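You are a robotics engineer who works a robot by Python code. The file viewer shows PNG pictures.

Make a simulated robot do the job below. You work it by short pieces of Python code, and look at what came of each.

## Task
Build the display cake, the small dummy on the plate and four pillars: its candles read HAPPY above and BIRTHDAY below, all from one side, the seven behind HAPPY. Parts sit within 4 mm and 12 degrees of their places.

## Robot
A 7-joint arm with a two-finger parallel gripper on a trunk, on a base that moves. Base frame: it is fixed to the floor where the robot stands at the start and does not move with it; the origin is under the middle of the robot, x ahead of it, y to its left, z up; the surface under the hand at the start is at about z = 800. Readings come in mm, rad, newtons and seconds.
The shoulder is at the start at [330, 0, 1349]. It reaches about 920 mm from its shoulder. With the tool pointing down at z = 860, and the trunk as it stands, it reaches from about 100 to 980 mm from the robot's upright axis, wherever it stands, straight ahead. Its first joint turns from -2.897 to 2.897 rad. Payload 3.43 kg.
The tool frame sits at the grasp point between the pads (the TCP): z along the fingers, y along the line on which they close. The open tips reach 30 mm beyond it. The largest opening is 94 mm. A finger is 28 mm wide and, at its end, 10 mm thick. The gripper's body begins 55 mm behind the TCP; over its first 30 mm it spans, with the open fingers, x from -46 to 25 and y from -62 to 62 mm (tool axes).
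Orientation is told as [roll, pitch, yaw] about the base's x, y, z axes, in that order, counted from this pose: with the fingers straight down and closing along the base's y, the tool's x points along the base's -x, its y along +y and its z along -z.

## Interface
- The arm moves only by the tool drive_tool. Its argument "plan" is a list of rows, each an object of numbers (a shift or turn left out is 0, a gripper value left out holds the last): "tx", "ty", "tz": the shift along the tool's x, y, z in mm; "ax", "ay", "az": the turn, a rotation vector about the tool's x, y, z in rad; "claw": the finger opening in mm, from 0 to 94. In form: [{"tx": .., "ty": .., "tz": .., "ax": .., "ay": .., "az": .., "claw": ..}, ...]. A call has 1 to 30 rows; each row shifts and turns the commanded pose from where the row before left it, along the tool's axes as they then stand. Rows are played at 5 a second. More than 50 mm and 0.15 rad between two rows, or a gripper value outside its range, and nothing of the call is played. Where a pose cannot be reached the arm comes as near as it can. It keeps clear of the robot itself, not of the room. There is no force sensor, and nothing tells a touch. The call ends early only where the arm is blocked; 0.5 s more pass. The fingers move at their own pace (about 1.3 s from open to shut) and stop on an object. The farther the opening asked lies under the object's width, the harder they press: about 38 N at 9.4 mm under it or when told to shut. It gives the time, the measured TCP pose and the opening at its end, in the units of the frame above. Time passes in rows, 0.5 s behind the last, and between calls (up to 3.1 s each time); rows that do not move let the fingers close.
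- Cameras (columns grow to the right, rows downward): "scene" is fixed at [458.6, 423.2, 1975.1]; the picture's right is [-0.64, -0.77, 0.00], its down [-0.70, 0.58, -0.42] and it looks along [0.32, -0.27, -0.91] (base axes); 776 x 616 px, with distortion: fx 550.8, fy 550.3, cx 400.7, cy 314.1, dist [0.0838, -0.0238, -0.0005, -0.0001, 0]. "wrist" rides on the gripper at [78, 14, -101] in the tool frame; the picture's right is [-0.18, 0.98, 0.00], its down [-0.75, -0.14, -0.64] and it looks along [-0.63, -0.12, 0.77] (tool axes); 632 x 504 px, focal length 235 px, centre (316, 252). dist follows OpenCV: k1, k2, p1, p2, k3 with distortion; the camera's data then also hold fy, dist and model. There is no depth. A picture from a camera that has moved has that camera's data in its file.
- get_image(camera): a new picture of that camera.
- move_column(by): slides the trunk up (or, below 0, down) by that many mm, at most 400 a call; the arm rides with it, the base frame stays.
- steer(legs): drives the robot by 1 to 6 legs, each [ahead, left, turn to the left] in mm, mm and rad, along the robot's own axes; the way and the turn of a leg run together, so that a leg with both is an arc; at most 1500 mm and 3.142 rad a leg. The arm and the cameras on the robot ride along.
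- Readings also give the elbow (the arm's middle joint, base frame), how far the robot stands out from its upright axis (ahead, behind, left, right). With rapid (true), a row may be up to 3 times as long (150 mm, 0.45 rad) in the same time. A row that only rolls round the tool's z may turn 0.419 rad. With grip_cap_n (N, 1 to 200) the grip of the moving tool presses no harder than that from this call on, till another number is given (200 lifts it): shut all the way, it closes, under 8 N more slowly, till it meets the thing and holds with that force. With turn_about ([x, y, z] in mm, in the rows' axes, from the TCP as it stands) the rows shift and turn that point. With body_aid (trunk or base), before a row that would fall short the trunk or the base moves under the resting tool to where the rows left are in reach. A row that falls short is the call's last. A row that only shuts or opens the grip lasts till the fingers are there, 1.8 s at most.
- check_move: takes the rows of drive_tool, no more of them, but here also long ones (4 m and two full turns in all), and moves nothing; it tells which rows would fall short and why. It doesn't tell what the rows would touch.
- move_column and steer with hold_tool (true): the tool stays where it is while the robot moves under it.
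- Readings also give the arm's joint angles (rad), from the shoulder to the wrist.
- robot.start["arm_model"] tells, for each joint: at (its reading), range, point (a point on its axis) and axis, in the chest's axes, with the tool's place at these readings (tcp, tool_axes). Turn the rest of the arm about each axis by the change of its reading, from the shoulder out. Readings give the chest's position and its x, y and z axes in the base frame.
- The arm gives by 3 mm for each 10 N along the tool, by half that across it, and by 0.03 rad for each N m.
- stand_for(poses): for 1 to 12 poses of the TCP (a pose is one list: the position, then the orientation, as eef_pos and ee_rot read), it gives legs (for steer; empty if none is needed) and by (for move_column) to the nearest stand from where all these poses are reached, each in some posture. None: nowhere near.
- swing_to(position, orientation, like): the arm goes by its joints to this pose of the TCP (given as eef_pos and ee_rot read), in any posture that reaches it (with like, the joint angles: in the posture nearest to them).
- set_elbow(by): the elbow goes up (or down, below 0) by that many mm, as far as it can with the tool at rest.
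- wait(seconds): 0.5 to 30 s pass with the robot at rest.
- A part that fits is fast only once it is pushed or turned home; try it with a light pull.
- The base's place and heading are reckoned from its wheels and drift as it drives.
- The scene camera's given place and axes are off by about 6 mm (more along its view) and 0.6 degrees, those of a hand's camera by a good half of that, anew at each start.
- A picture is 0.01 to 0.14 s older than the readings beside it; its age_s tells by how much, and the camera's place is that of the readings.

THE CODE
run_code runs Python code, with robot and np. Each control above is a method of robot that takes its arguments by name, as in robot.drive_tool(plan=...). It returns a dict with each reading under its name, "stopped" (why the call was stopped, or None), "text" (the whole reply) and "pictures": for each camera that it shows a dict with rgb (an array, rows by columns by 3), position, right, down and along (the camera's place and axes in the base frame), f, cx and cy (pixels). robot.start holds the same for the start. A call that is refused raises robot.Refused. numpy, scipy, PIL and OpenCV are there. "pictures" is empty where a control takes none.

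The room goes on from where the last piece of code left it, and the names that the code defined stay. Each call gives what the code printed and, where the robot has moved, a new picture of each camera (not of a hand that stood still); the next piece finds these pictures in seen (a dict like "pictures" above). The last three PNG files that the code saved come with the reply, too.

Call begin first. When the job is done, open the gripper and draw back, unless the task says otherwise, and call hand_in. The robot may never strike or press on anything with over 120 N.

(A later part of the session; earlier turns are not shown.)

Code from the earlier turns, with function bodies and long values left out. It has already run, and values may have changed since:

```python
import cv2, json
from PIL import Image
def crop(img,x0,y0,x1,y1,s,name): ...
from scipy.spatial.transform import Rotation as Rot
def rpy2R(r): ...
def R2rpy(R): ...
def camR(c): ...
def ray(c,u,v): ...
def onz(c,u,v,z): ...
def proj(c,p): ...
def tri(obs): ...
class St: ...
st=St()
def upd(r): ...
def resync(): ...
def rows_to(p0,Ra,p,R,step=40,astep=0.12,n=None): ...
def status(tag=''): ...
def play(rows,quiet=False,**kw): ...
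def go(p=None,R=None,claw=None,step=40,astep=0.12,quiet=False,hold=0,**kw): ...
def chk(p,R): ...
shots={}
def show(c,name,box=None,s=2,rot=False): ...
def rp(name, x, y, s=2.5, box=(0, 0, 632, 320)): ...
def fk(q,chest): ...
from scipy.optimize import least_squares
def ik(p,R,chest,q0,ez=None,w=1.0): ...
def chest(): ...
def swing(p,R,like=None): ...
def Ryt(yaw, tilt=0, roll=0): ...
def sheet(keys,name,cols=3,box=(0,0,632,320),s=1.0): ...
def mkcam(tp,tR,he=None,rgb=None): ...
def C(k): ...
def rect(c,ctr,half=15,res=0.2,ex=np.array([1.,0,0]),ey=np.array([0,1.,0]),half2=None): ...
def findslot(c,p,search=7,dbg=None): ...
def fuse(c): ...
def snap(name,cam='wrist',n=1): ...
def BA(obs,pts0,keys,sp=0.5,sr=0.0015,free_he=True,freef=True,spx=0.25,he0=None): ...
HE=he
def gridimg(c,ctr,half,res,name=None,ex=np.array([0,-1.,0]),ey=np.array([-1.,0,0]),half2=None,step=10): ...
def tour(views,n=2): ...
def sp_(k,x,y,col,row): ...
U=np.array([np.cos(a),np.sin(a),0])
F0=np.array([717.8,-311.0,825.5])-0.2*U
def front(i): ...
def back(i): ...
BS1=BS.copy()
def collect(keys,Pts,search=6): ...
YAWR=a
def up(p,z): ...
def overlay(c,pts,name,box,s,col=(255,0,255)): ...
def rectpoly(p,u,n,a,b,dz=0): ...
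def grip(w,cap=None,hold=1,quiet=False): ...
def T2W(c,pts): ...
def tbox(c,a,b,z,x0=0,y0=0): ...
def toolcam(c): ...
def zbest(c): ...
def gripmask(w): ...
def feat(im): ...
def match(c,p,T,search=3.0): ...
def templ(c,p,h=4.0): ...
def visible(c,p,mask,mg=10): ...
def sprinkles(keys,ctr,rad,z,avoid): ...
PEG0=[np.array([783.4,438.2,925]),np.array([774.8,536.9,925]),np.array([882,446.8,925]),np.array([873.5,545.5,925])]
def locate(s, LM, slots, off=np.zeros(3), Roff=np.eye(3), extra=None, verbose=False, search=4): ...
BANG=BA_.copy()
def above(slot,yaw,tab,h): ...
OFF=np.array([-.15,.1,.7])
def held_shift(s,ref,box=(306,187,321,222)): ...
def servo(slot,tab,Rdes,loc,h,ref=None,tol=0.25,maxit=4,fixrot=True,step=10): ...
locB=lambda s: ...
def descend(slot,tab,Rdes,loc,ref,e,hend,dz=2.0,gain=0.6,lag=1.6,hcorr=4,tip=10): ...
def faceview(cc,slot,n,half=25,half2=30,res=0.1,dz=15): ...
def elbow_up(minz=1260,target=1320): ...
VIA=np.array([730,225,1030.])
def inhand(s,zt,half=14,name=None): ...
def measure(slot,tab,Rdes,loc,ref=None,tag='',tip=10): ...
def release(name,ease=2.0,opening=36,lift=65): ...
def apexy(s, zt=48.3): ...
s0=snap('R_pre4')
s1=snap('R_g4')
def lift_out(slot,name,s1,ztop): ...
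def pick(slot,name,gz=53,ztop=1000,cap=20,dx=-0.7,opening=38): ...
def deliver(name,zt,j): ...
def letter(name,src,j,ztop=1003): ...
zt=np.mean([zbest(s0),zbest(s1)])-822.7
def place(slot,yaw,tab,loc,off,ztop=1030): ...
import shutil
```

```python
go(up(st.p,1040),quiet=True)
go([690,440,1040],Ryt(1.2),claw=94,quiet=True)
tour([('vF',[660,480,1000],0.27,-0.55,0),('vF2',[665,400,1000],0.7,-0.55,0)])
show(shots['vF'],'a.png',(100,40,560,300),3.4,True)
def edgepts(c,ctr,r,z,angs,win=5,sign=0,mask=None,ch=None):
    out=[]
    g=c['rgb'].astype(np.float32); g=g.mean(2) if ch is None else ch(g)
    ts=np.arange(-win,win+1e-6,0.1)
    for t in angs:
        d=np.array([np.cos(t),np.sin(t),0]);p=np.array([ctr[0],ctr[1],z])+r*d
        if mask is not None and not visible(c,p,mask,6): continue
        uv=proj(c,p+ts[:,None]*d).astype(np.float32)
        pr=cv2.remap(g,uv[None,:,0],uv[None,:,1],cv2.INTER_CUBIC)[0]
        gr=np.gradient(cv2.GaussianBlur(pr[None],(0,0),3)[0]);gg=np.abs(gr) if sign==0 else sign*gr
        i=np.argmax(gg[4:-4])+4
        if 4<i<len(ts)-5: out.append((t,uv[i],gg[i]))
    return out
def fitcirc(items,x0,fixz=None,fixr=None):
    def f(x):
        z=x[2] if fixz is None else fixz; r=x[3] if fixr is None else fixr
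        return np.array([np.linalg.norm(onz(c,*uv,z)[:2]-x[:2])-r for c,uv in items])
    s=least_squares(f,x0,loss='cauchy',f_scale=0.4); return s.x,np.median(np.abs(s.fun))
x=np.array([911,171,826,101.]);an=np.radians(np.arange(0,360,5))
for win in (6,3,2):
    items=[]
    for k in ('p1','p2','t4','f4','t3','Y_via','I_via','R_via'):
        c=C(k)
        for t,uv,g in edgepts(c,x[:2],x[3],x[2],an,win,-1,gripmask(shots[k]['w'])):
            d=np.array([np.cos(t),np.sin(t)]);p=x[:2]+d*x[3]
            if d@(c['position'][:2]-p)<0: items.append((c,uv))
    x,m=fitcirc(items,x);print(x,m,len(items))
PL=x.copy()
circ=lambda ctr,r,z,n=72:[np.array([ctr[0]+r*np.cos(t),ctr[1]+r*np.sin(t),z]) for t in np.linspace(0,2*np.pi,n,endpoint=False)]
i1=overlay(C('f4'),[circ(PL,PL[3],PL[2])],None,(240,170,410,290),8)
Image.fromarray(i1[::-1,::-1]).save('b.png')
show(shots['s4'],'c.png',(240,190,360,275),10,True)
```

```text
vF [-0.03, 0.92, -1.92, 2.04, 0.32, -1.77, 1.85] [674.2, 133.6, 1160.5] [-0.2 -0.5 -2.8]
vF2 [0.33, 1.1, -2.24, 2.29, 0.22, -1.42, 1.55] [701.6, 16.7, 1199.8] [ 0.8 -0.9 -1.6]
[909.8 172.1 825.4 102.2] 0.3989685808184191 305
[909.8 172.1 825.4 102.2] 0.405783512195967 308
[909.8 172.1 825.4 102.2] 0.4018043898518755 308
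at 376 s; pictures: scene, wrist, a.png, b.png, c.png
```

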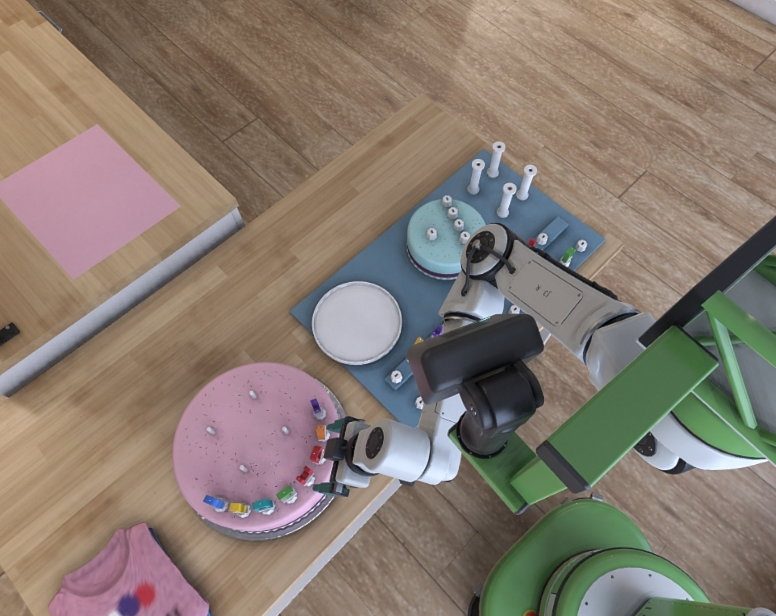

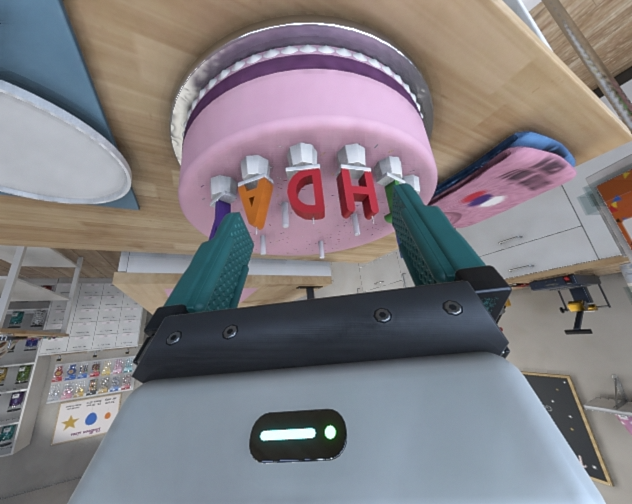

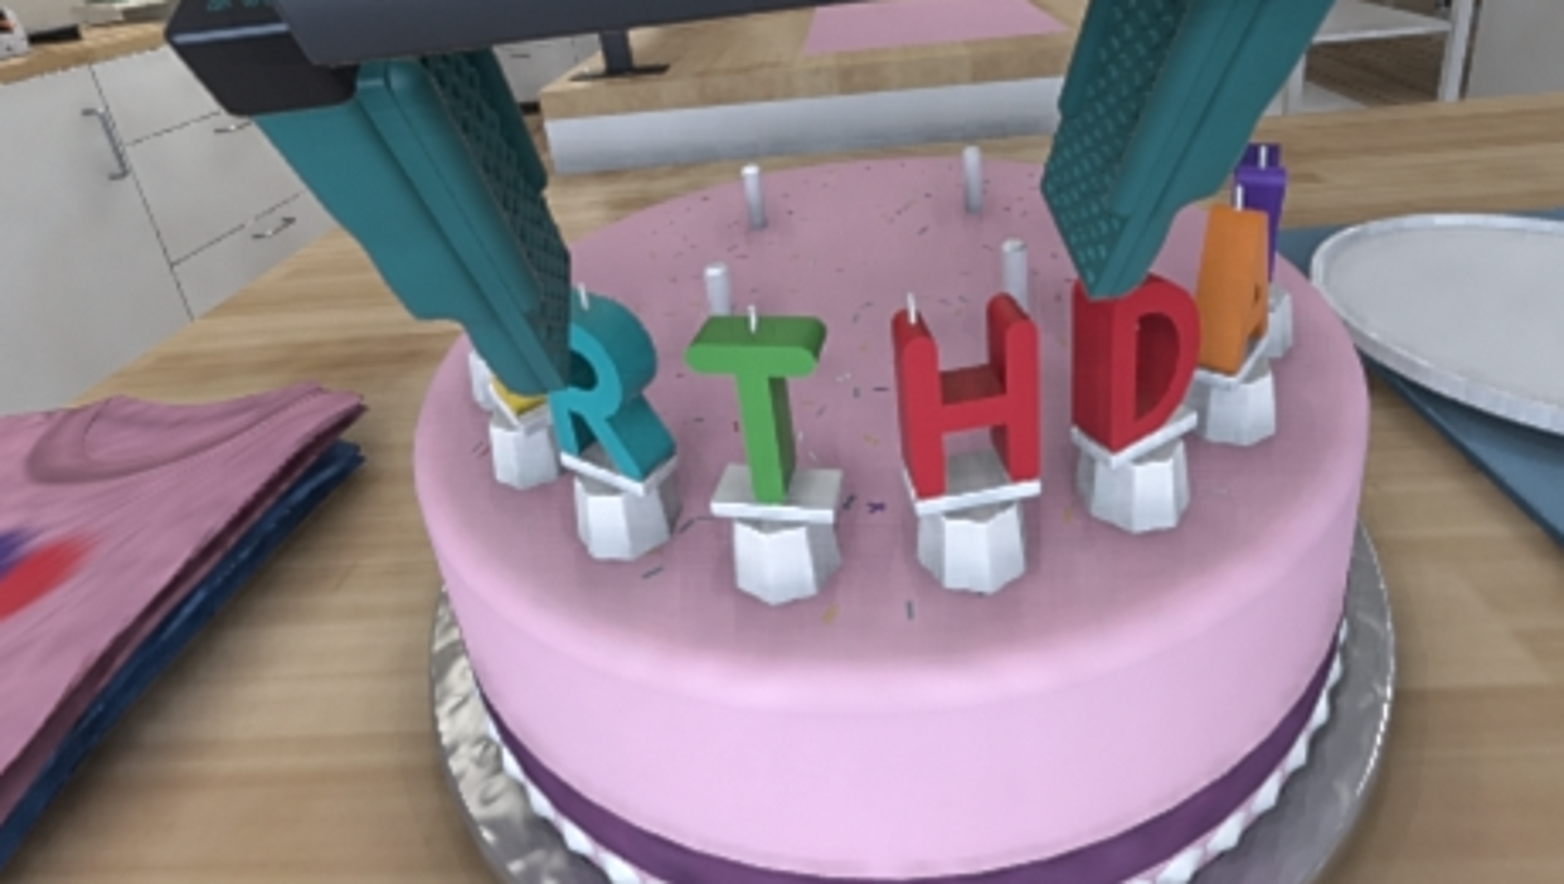

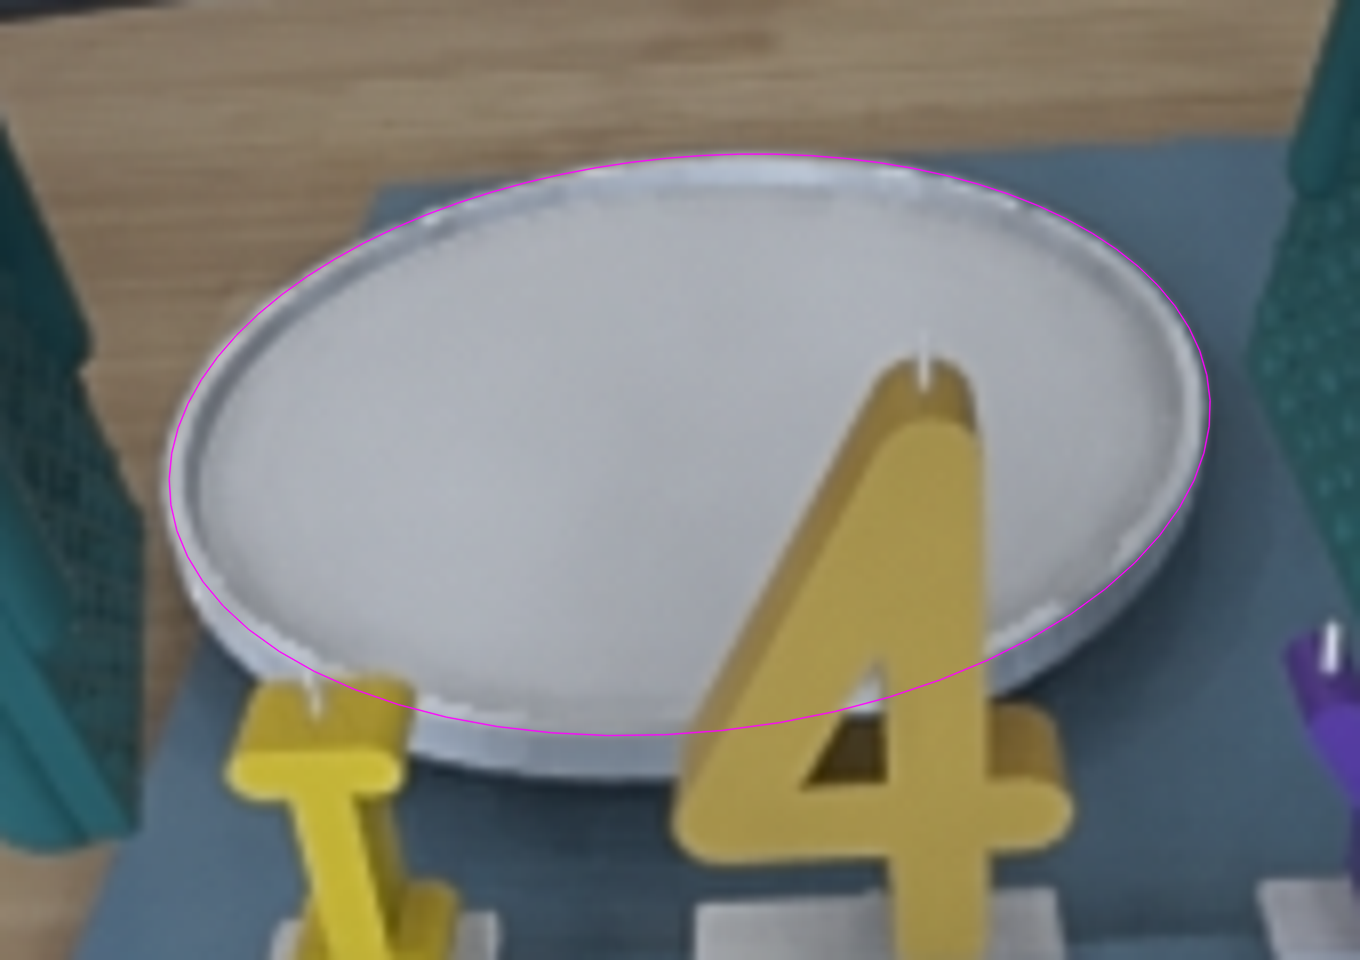

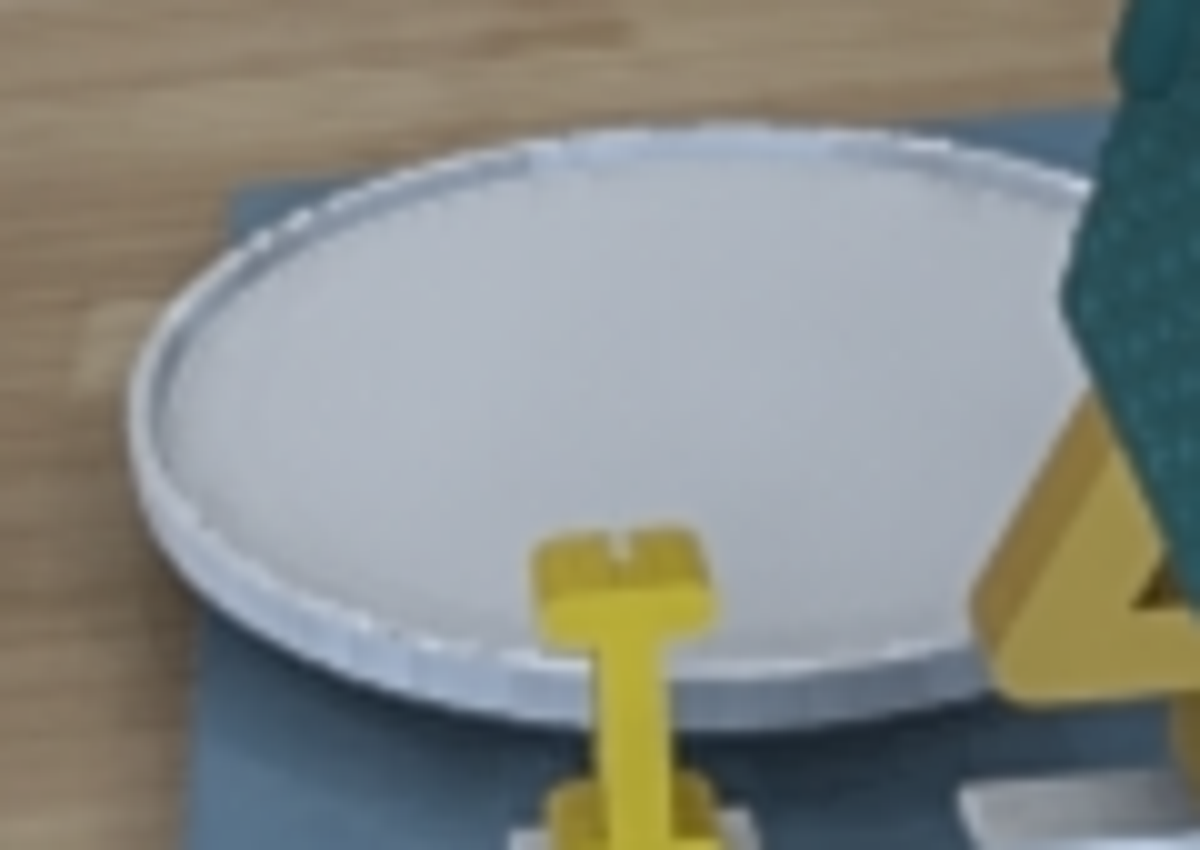

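```python
c=C('vF2');c0=C('t4')
print('table edge',onz(C('Y_via'),462,90,803),onz(C('Y_via'),484,260,803))
def campose(cp,yaw,tilt):
    R=Ryt(yaw,tilt);return np.array(cp,float)-R@HE['p'],R
for yaw,tilt in ((-0.3,-1.35),(-0.1,-1.3),(0,-1.2)):
    p,R=campose([545,345,812],yaw,tilt)
    print(p,chk(p,R)); q,e,el=ik(p,R,chest(),np.array(st.r['joint angles']));print(np.round(q,2).tolist(),e,el)
show(shots['Y_via'],'a.png',(0,0,632,320),2)
```

```text
table edge [556.4 253.1 803. ] [539.2 553.5 803. ]
[651.4 297.4 867.9] every row is in reach
[0.71, 0.33, -2.49, 1.39, -0.95, -1.87, 2.12] 0.008853606028058646 [ 472.8   47.1 1031.2]
[661.4 319.2 862.1] every row is in reach
[0.63, 0.42, -2.52, 1.45, -0.91, -1.74, 2.11] 0.007118146700155717 [ 501.9   33.6 1041. ]
[667.8 331.  850. ] every row is in reach
[0.57, 0.49, -2.52, 1.5, -0.79, -1.65, 2.11] 0.0064670966519504575 [ 526.3   27.8 1050.8]
at 376 s; pictures: scene, wrist, a.png
```

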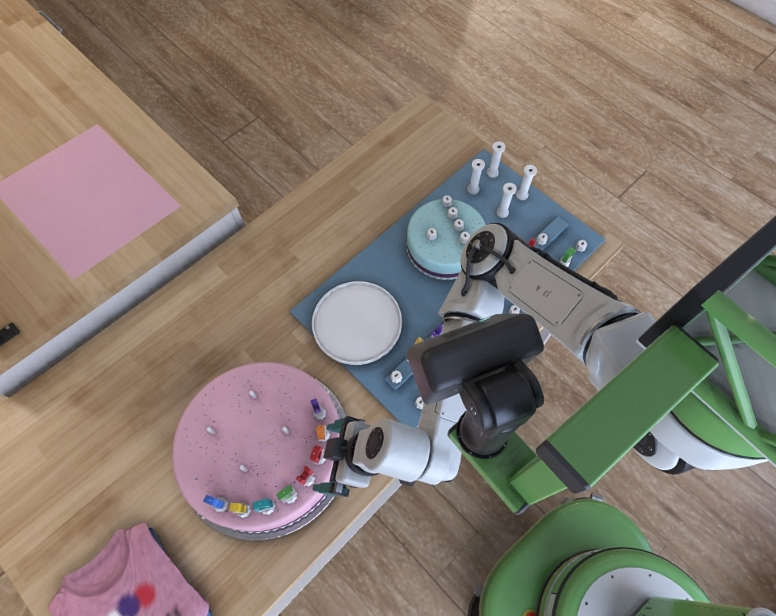

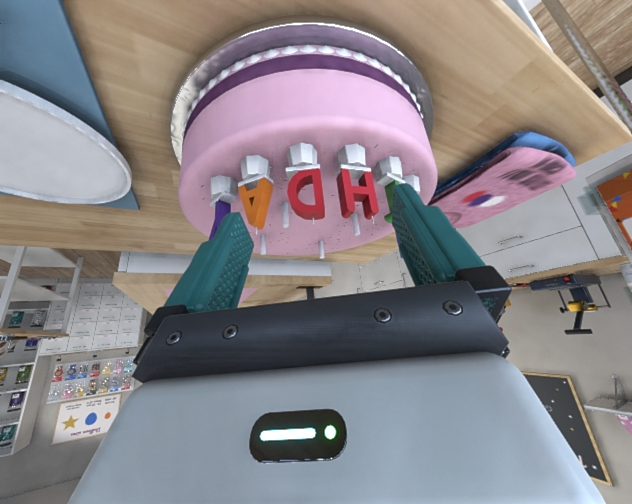

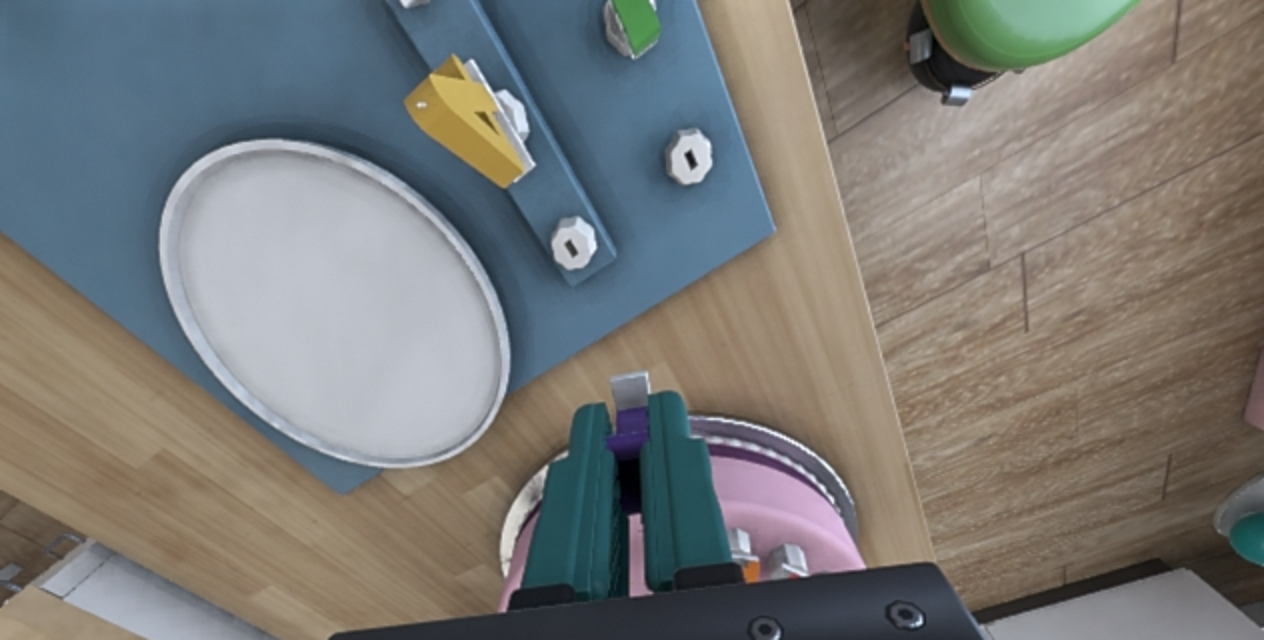

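```python
print('table edge',onz(C('Y_via'),413,75,803),onz(C('Y_via'),465,275,803))
go([650,300,1010],Ryt(0.2,-0.7),claw=4)
p,R=campose([535,350,880],-0.28,-1.33);print(p,chk(p,R))
go(p,R,hold=1);print(st.r['elbow'])
s=snap('low1',n=3)
```

```text
table edge [604.3 214.5 803. ] [573.9 581.  803. ]
 t 377.6 pos [650.6, 300.7, 1009.8] rot [0.004, -0.699, 0.201] w 64.1 err [ 0.6  0.7 -0.2] [3. 2. 4.] q [0.52, 0.99, -2.46, 2.42, -0.1, -1.82, 1.91] 
[643.4 304.3 933.6] every row is in reach
 t 380.1 pos [643.9, 302.8, 930.8] rot [0.001, -1.326, -0.279] w 4.2 err [ 0.5 -1.5 -2.8] [1. 4. 2.] q [0.62, 0.42, -2.48, 1.65, -0.9, -2.01, 1.99] 
[503.1, 35.6, 1040.7]
at 380 s; pictures: scene, wrist
```

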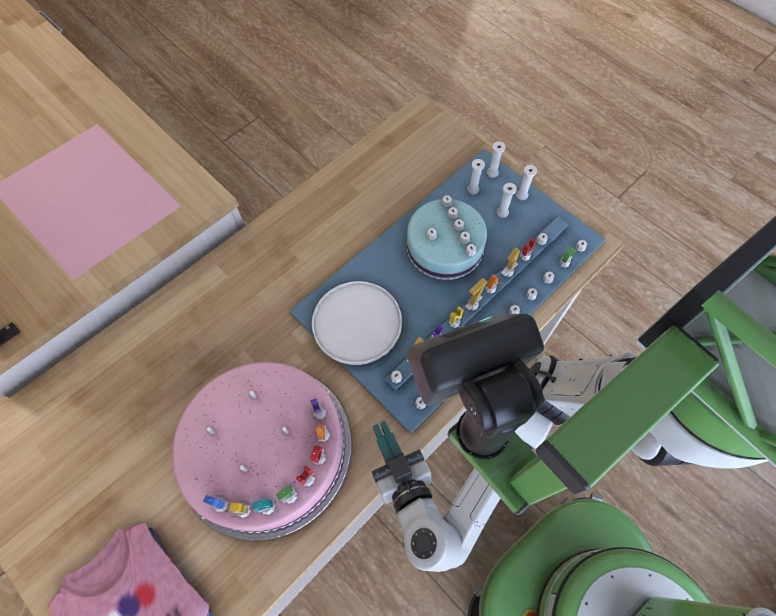

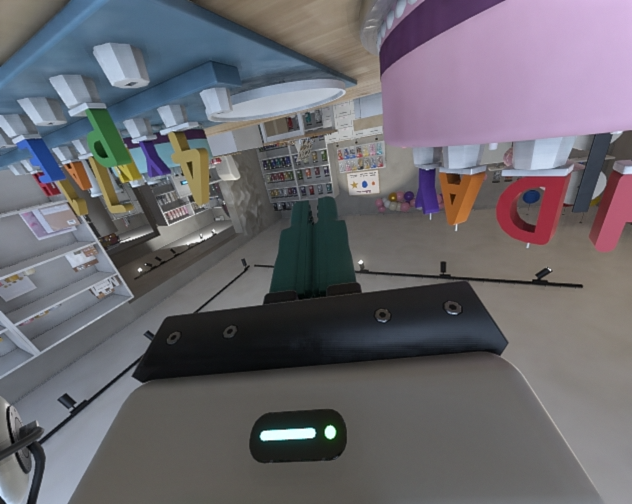

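```python
ims=[]
for z in (835,820,813):
    p,R=campose([535,350,z],-0.28,-1.33);print(chk(p,R))
    go(p,R,step=15,hold=2);s=snap('low%d'%z,n=6);c=C(s);print(c['position'],st.r['elbow'])
    d=np.array([PL[0]-c['position'][0],PL[1]-c['position'][1],0]);d/=np.linalg.norm(d)
    ims.append(gridimg(c,[PL[0],PL[1],815],130,0.17,ex=np.array([d[1],-d[0],0]),ey=np.array([0,0,-1.]),half2=30))
Image.fromarray(np.vstack(ims)).save('a.png')
```

```text
every row is in reach
 t 381.2 pos [642.9, 304.7, 886.0] rot [-0.004, -1.332, -0.275] w 4.2 err [-0.5  0.4 -2.6] [-1. -2.  1.] q [0.61, 0.38, -2.48, 1.49, -0.88, -1.94, 2.1] 
[534.3 350.1 832.1] [490.3, 44.8, 1034.9]
every row is in reach
 t 381.9 pos [644.1, 304.8, 871.0] rot [-0.002, -1.33, -0.278] w 4.2 err [ 0.7  0.5 -2.6] [-0.  0.  0.] q [0.6, 0.36, -2.48, 1.43, -0.87, -1.92, 2.13] 
[535.7 349.7 817.3] [487.7, 47.8, 1034.8]
every row is in reach
 t 382.6 pos [644.4, 303.5, 865.3] rot [-0.002, -1.329, -0.273] w 4.2 err [ 1.  -0.8 -1.3] [-0.  1.  5.] q [0.6, 0.36, -2.48, 1.4, -0.87, -1.9, 2.15] 
[535.6 348.5 811.2] [486.4, 51.5, 1034.2]
at 383 s; pictures: scene, wrist, a.png
```

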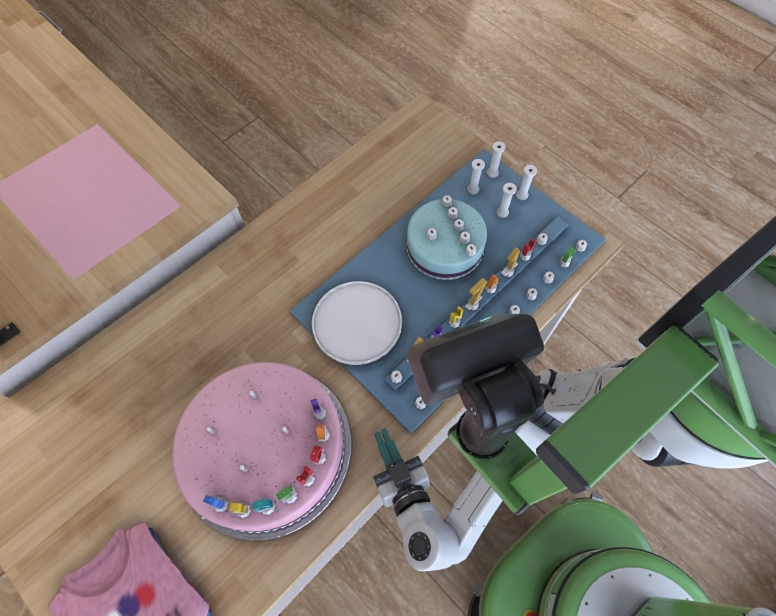

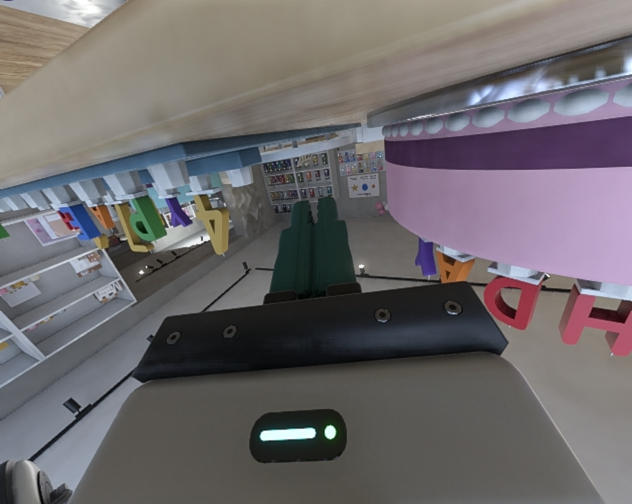

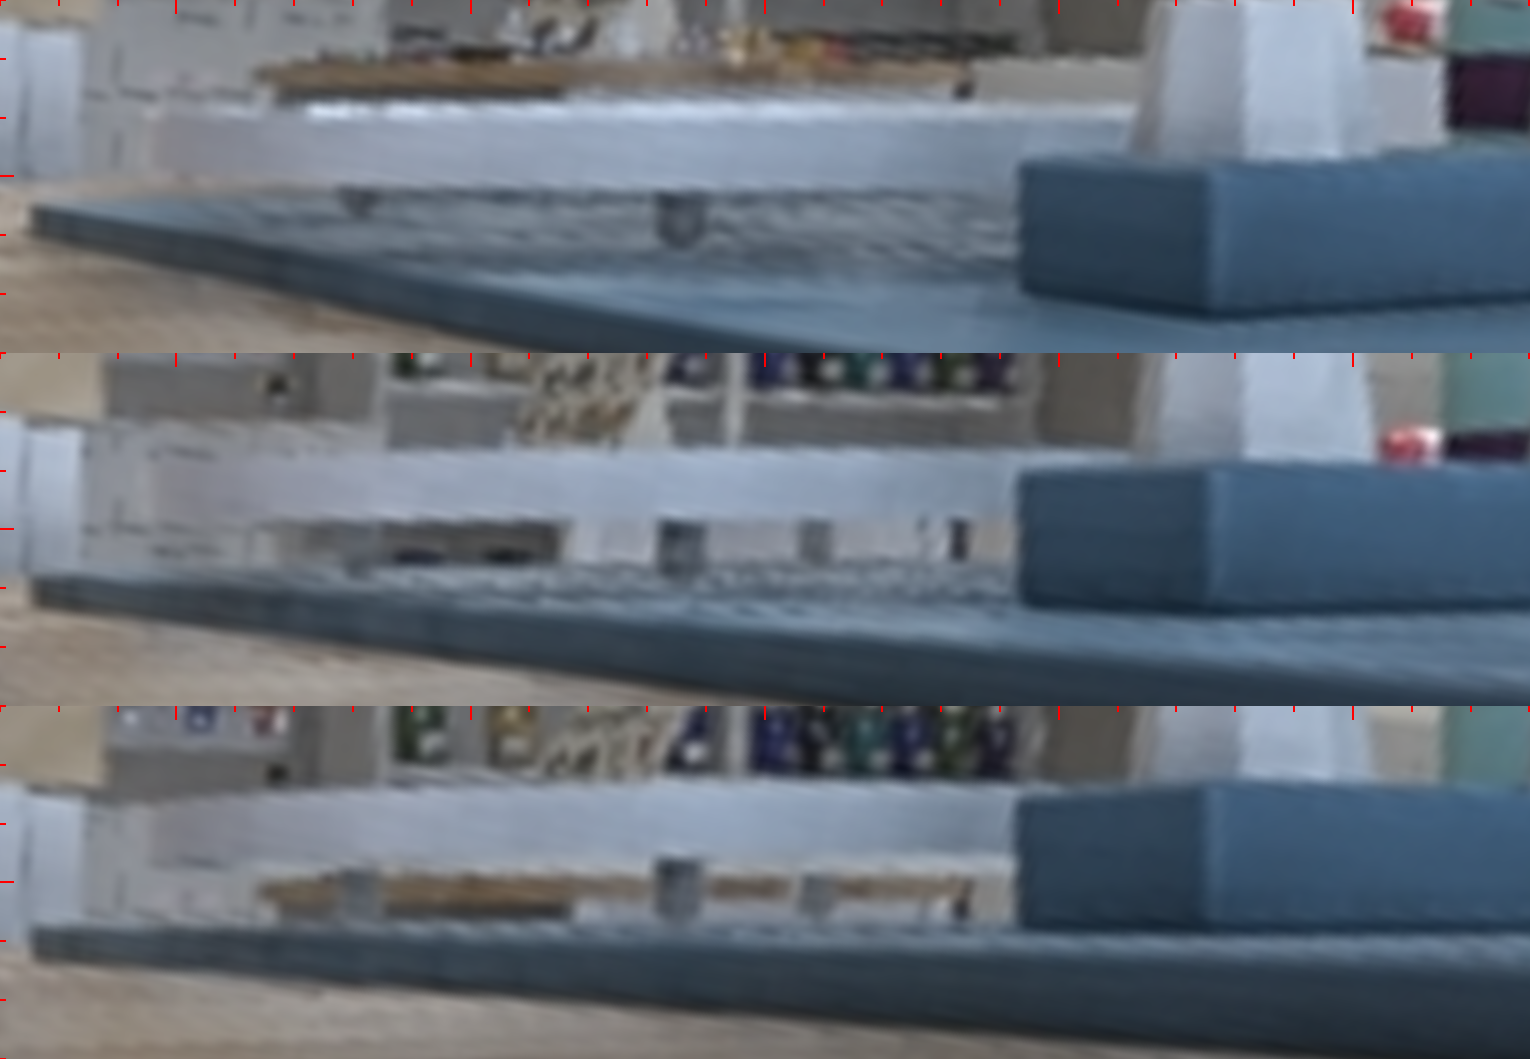

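```python
ims=[]
for y,yaw in ((378,-0.33),(320,-0.24),(290,-0.18)):
    p,R=campose([537+(350-y)*0.08,y,814.5],yaw,-1.33);print(p,chk(p,R))
    go(p,R,step=15,hold=2);s=snap('lowy%d'%y,n=6);c=C(s);print(c['position'],st.r['elbow'])
    d=np.array([PL[0]-c['position'][0],PL[1]-c['position'][1],0]);d/=np.linalg.norm(d)
    ims.append(gridimg(c,[PL[0],PL[1],815],130,0.17,ex=np.array([d[1],-d[0],0]),ey=np.array([0,0,-1.]),half2=20))
Image.fromarray(np.vstack(ims)).save('a.png')
p,R=campose([537,345,885],-0.2,-1.25);go(p,R,step=25)
go([670,300,1020],Ryt(0.2,-0.6));print(st.r['elbow'])
```

```text
[640.7 326.9 868.1] every row is in reach
 t 383.5 pos [640.5, 326.0, 866.3] rot [-0.006, -1.331, -0.321] w 4.2 err [-0.2 -0.9 -1.8] [-2. -0.  3.] q [0.53, 0.26, -2.31, 1.33, -0.94, -1.88, 2.11] 
[534.4 376.6 812.2] [464.5, 78.5, 1025.1]
[649.5 278.6 868.1] every row is in reach
 t 385.7 pos [650.2, 279.8, 865.4] rot [0.005, -1.328, -0.244] w 4.2 err [ 0.7  1.2 -2.7] [2. 2. 1.] q [0.47, 0.52, -2.56, 1.51, -0.68, -2.0, 2.28] 
[539.7 321.  811.6] [539.4, 37.3, 1052.4]
[654.2 255.3 868.1] would fall short: row 1, 3, 5, 7, 9 (row 1: joint 3, 6 at its end (1 is at the shoulder); short by 4.0 mm and 0.017 rad; another posture of the arm reaches the last pose; with body_aid the robot looks for a place from which the rows are in reach)
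 t 385.9 pos [650.2, 279.8, 865.5] rot [0.005, -1.328, -0.244] w 4.2 err [-4.  24.5 -2.6] [  2.   2. -59.] q [0.47, 0.52, -2.56, 1.51, -0.68, -2.0, 2.28] 
[539.7 321.  811.7] [539.4, 37.3, 1052.4]
 t 387.2 pos [652.2, 331.9, 927.5] rot [-0.013, -1.25, -0.253] w 4.2 err [-0.3 24.6 -1.6] [ -4.   1. -65.] q [0.52, 0.38, -2.34, 1.63, -0.84, -1.96, 1.94] 
 t 389.1 pos [668.7, 322.9, 1017.5] rot [-0.005, -0.603, 0.14] w 4.2 err [-1.3 22.9 -2.5] [ -4.  -4. -63.] q [0.72, 0.56, -2.22, 2.34, -0.18, -1.9, 1.39] 
[538.4, -6.2, 1062.3]
at 389 s; pictures: scene, wrist, a.png
```

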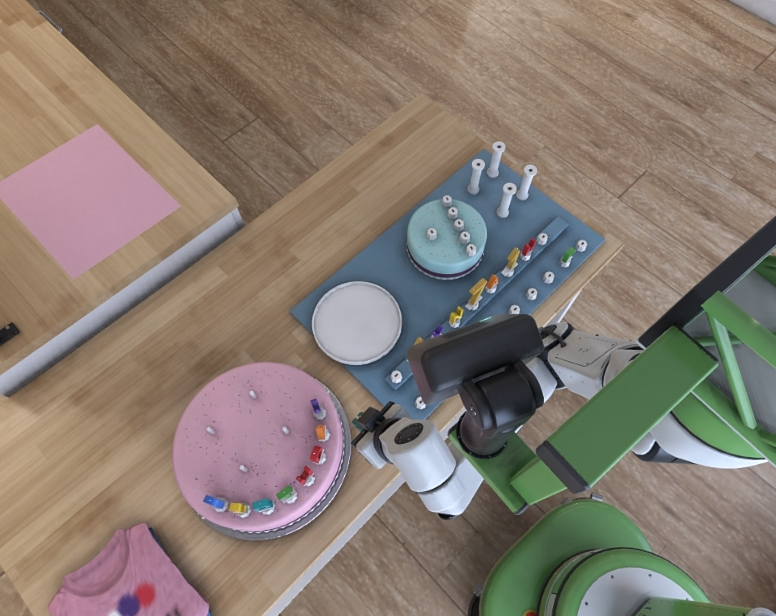

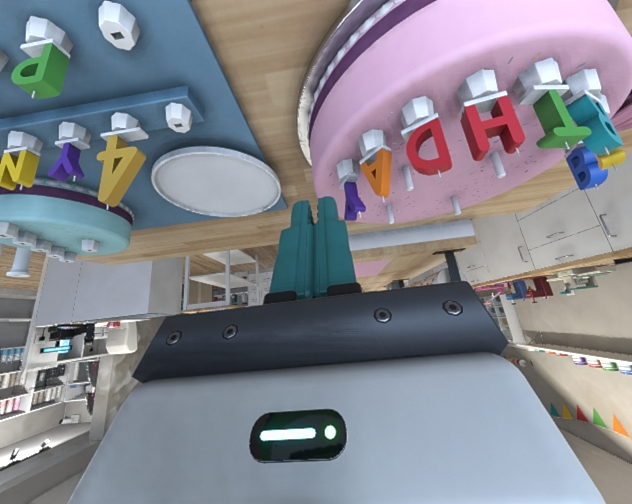

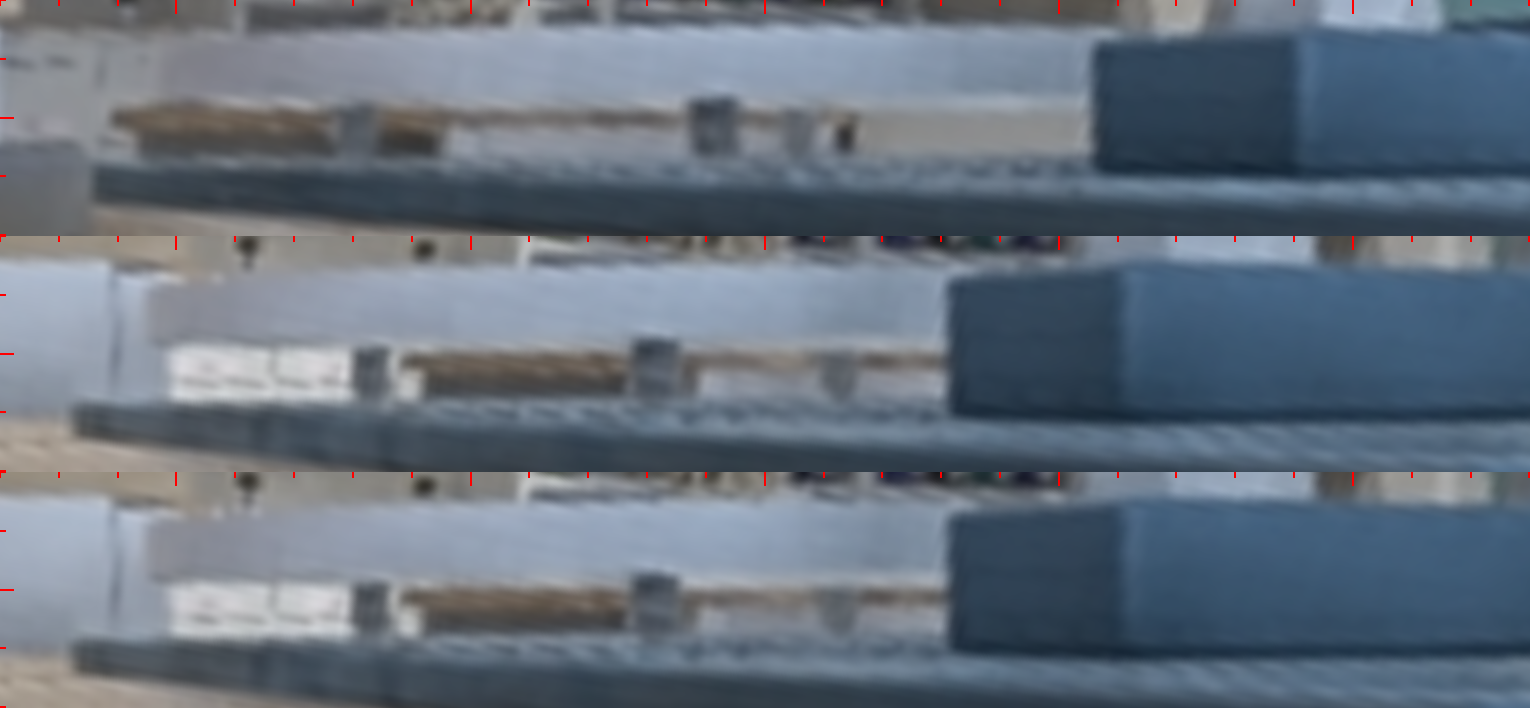

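```python
resync()
def play(rows,quiet=False,check=True,tolp=7,**kw):
    for i in range(0,len(rows),30):
        ch=rows[i:i+30]
        if check and any(abs(w.get(k,0))>3 for w in ch for k in('tx','ty','tz')):
            tx=robot.check_move(plan=ch)['text']
            if 'every row' not in tx: print(tx); raise RuntimeError('would fall short')
        r=robot.drive_tool(plan=ch,**kw); upd(r)
        for w in ch:
            st.p=st.p+st.R@np.array([w.get('tx',0),w.get('ty',0),w.get('tz',0)])
            st.R=st.R@Rot.from_rotvec([w.get('ax',0),w.get('ay',0),w.get('az',0)]).as_matrix()
        if r['stopped'] or 'out of reach' in r['text'] or np.linalg.norm(st.mp-st.p)>tolp+3 :
            status('!!'); print(r['text']); resync(); raise RuntimeError('stopped')
    if not quiet: status()
    return r
data={'low813':(361,681,816),'lowy378':(359,714,797),'lowy320':(371,655,839)}
def f(x):
    res=[]
    for i,(k,px) in enumerate(data.items()):
        c=C(k);cp=c['position'][:2];d=PL[:2]-cp;D=np.linalg.norm(d);d/=D;ex=np.array([d[1],-d[0]])
        for j,a_ in enumerate((0,np.pi/2,-np.pi/2)):
            q=PL[:2]+x[1]*np.array([np.cos(x[0]+a_),np.sin(x[0]+a_)])-cp
            res.append(q@ex*D/(q@d)+x[2+i]-(px[j]*0.17-130))
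    return res
so=least_squares(f,[np.radians(55),70,0,0,0]);print(np.degrees(so.x[0]),so.x[1:],np.round(so.fun,2))
STUD_A=so.x[0]
print(st.r['text'])
```

```text
55.71366896064217 [70.4 -0.9 -0.3 -0.4] [ 0.   0.1 -0.1 -0.2 -0.   0.3  0.2 -0.  -0.2]
time_s: 389.1
eef_pos: [668.7, 322.9, 1017.5]
ee_rot: [-0.005, -0.603, 0.14]
width: 4.2
joint angles: [0.724, 0.557, -2.218, 2.339, -0.175, -1.899, 1.388]
elbow: [538.4, -6.2, 1062.3]
joints allow a turn about the tool's z of: [1.92, -5.585]
trunk travel left (down, up): [-586.0, 24.0]
robot x, y, heading: [59.2, 88.4, 0.002]
stands out: [639.0, 450.0, 344.0, 342.0]
chest position: [389.3, 88.8, 1391.2]
chest axes: [[1.0, -0.0009, -0.0002], [0.0009, 1.0, 0.0], [0.0002, 0.0, 1.0]]
at 389 s; pictures: none, as the robot has not moved
```

```python
go([760,230,1090],Ryt(0.2,-0.5),claw=60)
r=robot.set_elbow(by=250);upd(r);print(r['elbow'],r['joint angles'])
go([790,60,1100],Ryt(0.2,0));print(st.r['elbow'])
```

```text
t 390.7 pos [760.9, 230.6, 1090.6] rot [0.006, -0.494, 0.199] w 59.6 err [0.9 0.6 0.6] [4. 7. 2.] q [0.88, 0.72, -1.84, 2.48, 0.31, -1.9, 1.11] 
[691.8, -120.9, 1345.2] [0.693, 1.503, -2.149, 2.524, 0.548, -1.407, 1.831]
 t 394.2 pos [791.0, 61.6, 1100.2] rot [0.004, 0.004, 0.202] w 59.6 err [1.  1.6 0.2] [3. 5. 2.] q [0.98, 1.8, -2.0, 2.32, 1.45, -1.1, 1.11] 
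[615.0, -196.5, 1460.9]
at 394 s; pictures: scene, wrist
```

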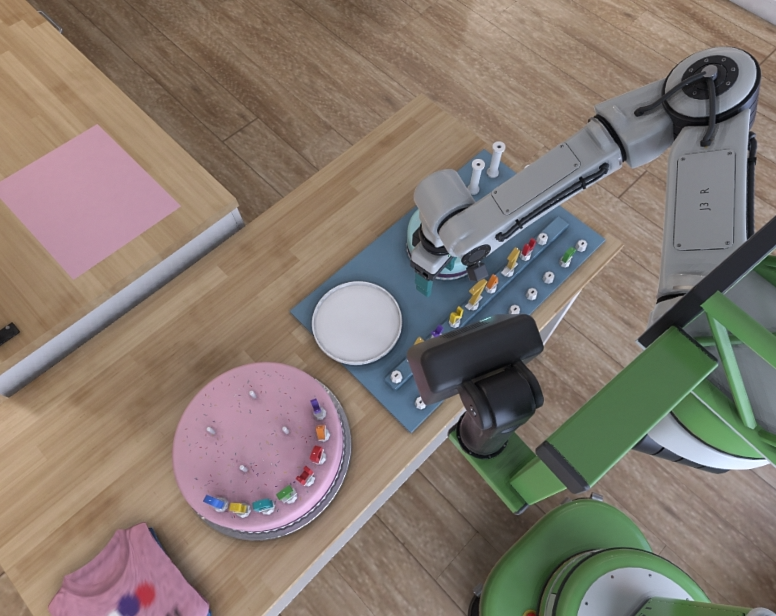

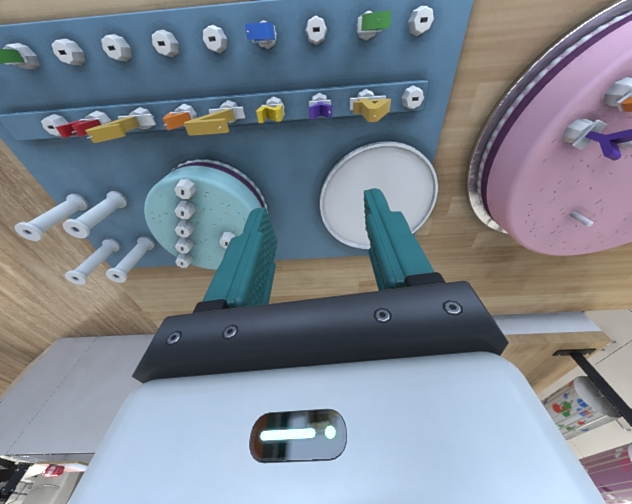

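```python
r=robot.steer(legs=[[145,-55,0]]);upd(r);resync()
r=robot.move_column(by=-50);upd(r);resync();print(r['text'])
q=np.array(st.r['joint angles']);like,e,el=ik(np.array([930,-150,1060.]),Ryt(0),chest(),q,ez=1330)
swing([930,-150,1060],Ryt(0),like)
grip(70,quiet=True)
views=[('q1',[940,-340,990],0.2,0,0),('q2',[990,-330,990],-0.6,0,0),('q3',[975,-320,985],-1.4,0,0),('q4',[950,-345,985],1.0,0,0)]
tour(views)
sheet([v[0] for v in views if v[0] in shots],'a.png',2,s=1.25)
```

```text
time_s: 397.5
eef_pos: [936.6, 6.1, 1051.0]
ee_rot: [0.002, 0.004, 0.2]
width: 59.6
joint angles: [0.981, 1.787, -2.007, 2.314, 1.438, -1.105, 1.112]
elbow: [764.2, -253.2, 1406.5]
trunk travel left (down, up): [-536.0, 74.0]
robot x, y, heading: [208.7, 35.6, -0.004]
stands out: [781.0, 450.0, 328.0, 364.0]
chest position: [534.9, 34.7, 1342.7]
chest axes: [[1.0, -0.0028, -0.0002], [0.0028, 1.0, 0.0], [0.0002, 0.0, 1.0]]
 t 399.7 pos [930.3, -150.8, 1060.1] rot [0.0, 0.004, -0.003] w 59.6 err [ 0.3 -0.8  0.1] [ 0.  4. -3.] q [1.39, 1.51, -1.78, 2.21, 1.4, -1.44, 0.84] 
elbow [639.3, -324.0, 1312.7]
q1 [1.47, 1.45, -1.85, 1.7, 1.41, -1.31, 0.07] [607.6, -326.9, 1285.0] [-1.2  0.6 -0.9]
q2 [1.33, 1.4, -1.79, 1.55, 1.4, -1.35, 0.85] [653.9, -311.6, 1273.1] [-0.1 -0.2 -1.3]
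q3 [1.39, 1.35, -1.76, 1.63, 1.34, -1.4, 1.68] [636.6, -312.4, 1253.8] [-0.6 -0.4  1.3]
q4 [1.43, 1.46, -1.88, 1.64, 1.44, -1.27, -0.75] [622.5, -325.1, 1290.2] [-0.6 -1.1 -0.2]
at 411 s; pictures: scene, wrist, a.png
```

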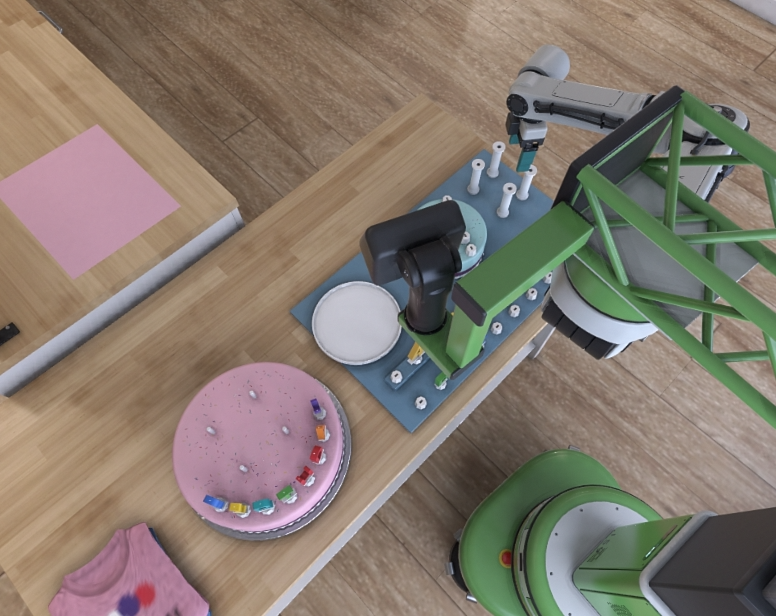

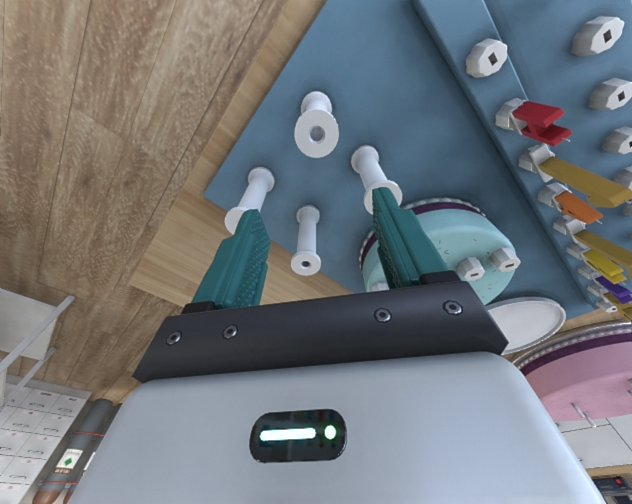

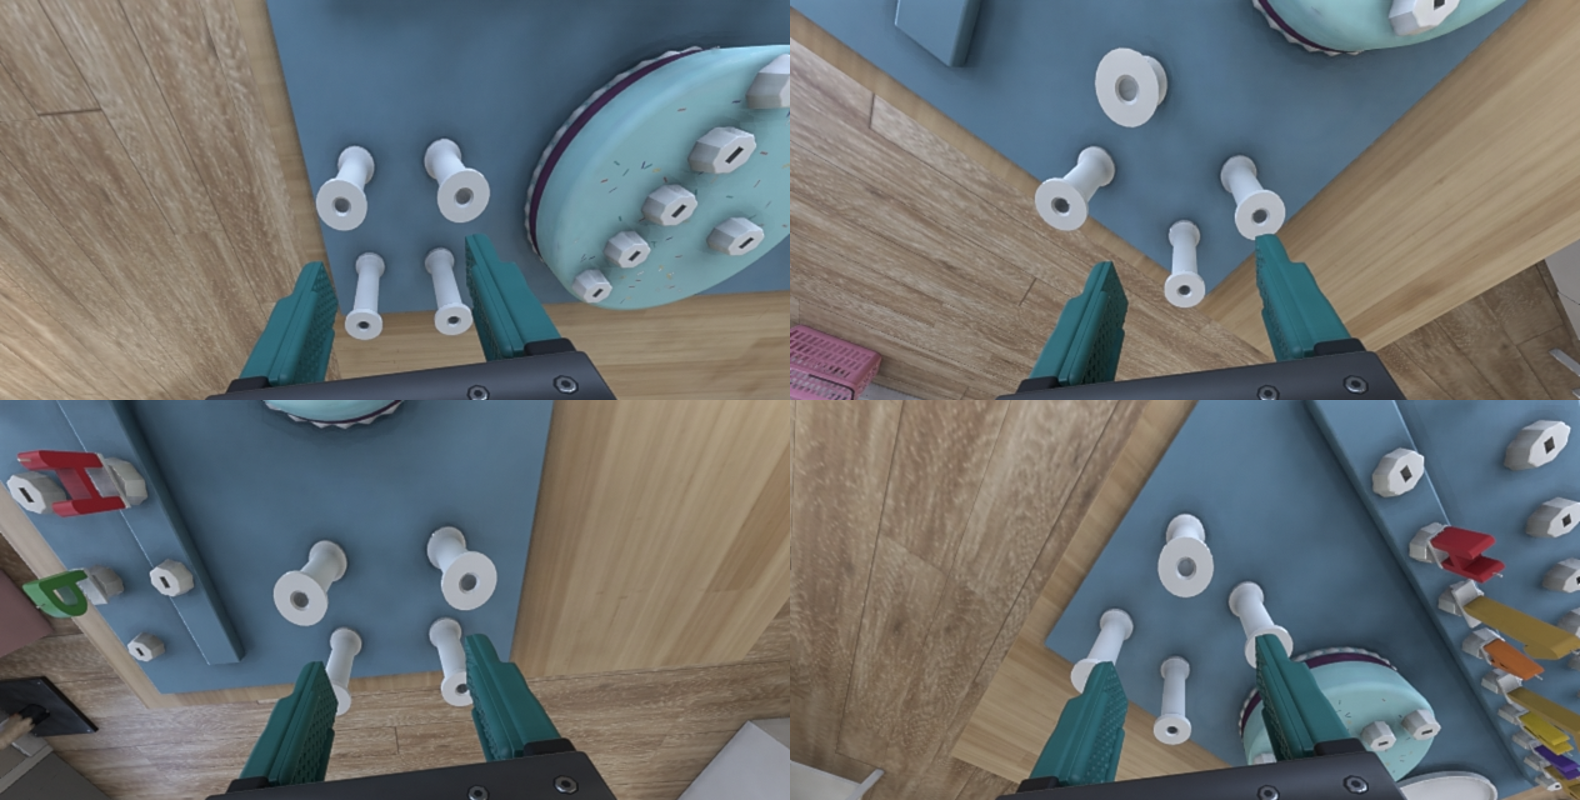

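```python
def q_(k,x,y,col,row): return (C(k),(x-col*790+0.5)/1.25-0.5,(y-row*400+0.5)/1.25-0.5)
PIL=[tri([q_('q1',464,196,0,0),q_('q2',1127,88,1,0),q_('q3',299,599,0,1)])[0],
     tri([q_('q1',342,205,0,0),q_('q2',1061,205,1,0),q_('q4',1185,567,1,1)])[0],
     tri([q_('q1',453,320,0,0),q_('q2',1259,216,1,0),q_('q3',468,582,0,1),q_('q4',1172,730,1,1)])[0],
     tri([q_('q1',364,325,0,0),q_('q2',1184,290,1,0),q_('q3',461,689,0,1)])[0]]
an=np.radians(np.arange(0,360,10))
PT_=[]
for p in PIL:
    x=np.array([*p,15.]);xb=np.array([p[0],p[1],808,14.5])
    for win in(3,1.5):
        items=[];itb=[]
        for k in ('q1','q2','q3','q4'):
            c=C(k);m=gripmask(shots[k]['w'])
            for t,uv,g in edgepts(c,x[:2],x[3],x[2],an,win,-1,m):
                d=np.array([np.cos(t),np.sin(t)]);v=c['position'][:2]-x[:2]
                if d@v<-0.1*np.linalg.norm(v): items.append((c,uv))
            for t,uv,g in edgepts(c,xb[:2],xb[3],xb[2],an,win,-1,m):
                d=np.array([np.cos(t),np.sin(t)]);v=c['position'][:2]-x[:2]
                if d@v>0.1*np.linalg.norm(v) and np.linalg.norm(v)>60: itb.append((c,uv))
        x,m1=fitcirc(items,x); xb,m2=fitcirc(itb,xb)
    print(p,'top',x,round(m1,2),'bottom',xb,round(m2,2));PT_.append(x)
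i1=gridimg(C('q4'),PT_[1][:3],20,0.06,step=5);i2=gridimg(C('q2'),PT_[0][:3],20,0.06,step=5)
Image.fromarray(np.hstack([i1,i2])).save('a.png')
# side view of a pillar and pegs
c=C('f1');p=PT_[0][:3];d=p-c['position'];d[2]=0;d/=np.linalg.norm(d)
i1=gridimg(c,[p[0],p[1],860],25,0.15,ex=np.array([d[1],-d[0],0]),ey=np.array([0,0,-1.]),half2=65,step=5)
ims=[i1]
for k,j in (('b7',1),('b7',3),('b9',1),('b5',0)):
    c=C(k);p=PEG0[j];d=p-c['position'];d[2]=0;d/=np.linalg.norm(d)
    ims.append(gridimg(c,[p[0],p[1],911],10,0.06,ex=np.array([d[1],-d[0],0]),ey=np.array([0,0,-1.]),half2=26,step=5)[:i1.shape[0]])
Image.fromarray(np.hstack([i[:860] for i in ims])).save('b.png')
```

```text
[ 916.5 -298.7  906.2] top [ 916.9 -299.1  907.7   15.3] 0.13 bottom [ 916.9 -299.6  809.3   15.6] 0.27
[ 923.1 -374.   904.2] top [ 923.4 -374.   905.8   15.7] 0.11 bottom [ 923.  -374.   811.5   15.9] 0.22
[1016.6 -290.9  905.6] top [1017.  -291.1  906.5   15.8] 0.22 bottom [1016.5 -290.9  807.2   15.3] 0.36
[1021.9 -364.9  907.3] top [1022.1 -364.9  908.7   14.8] 0.26 bottom [1023.1 -366.2  806.9   15.4] 0.29
at 411 s; pictures: a.png, b.png
```

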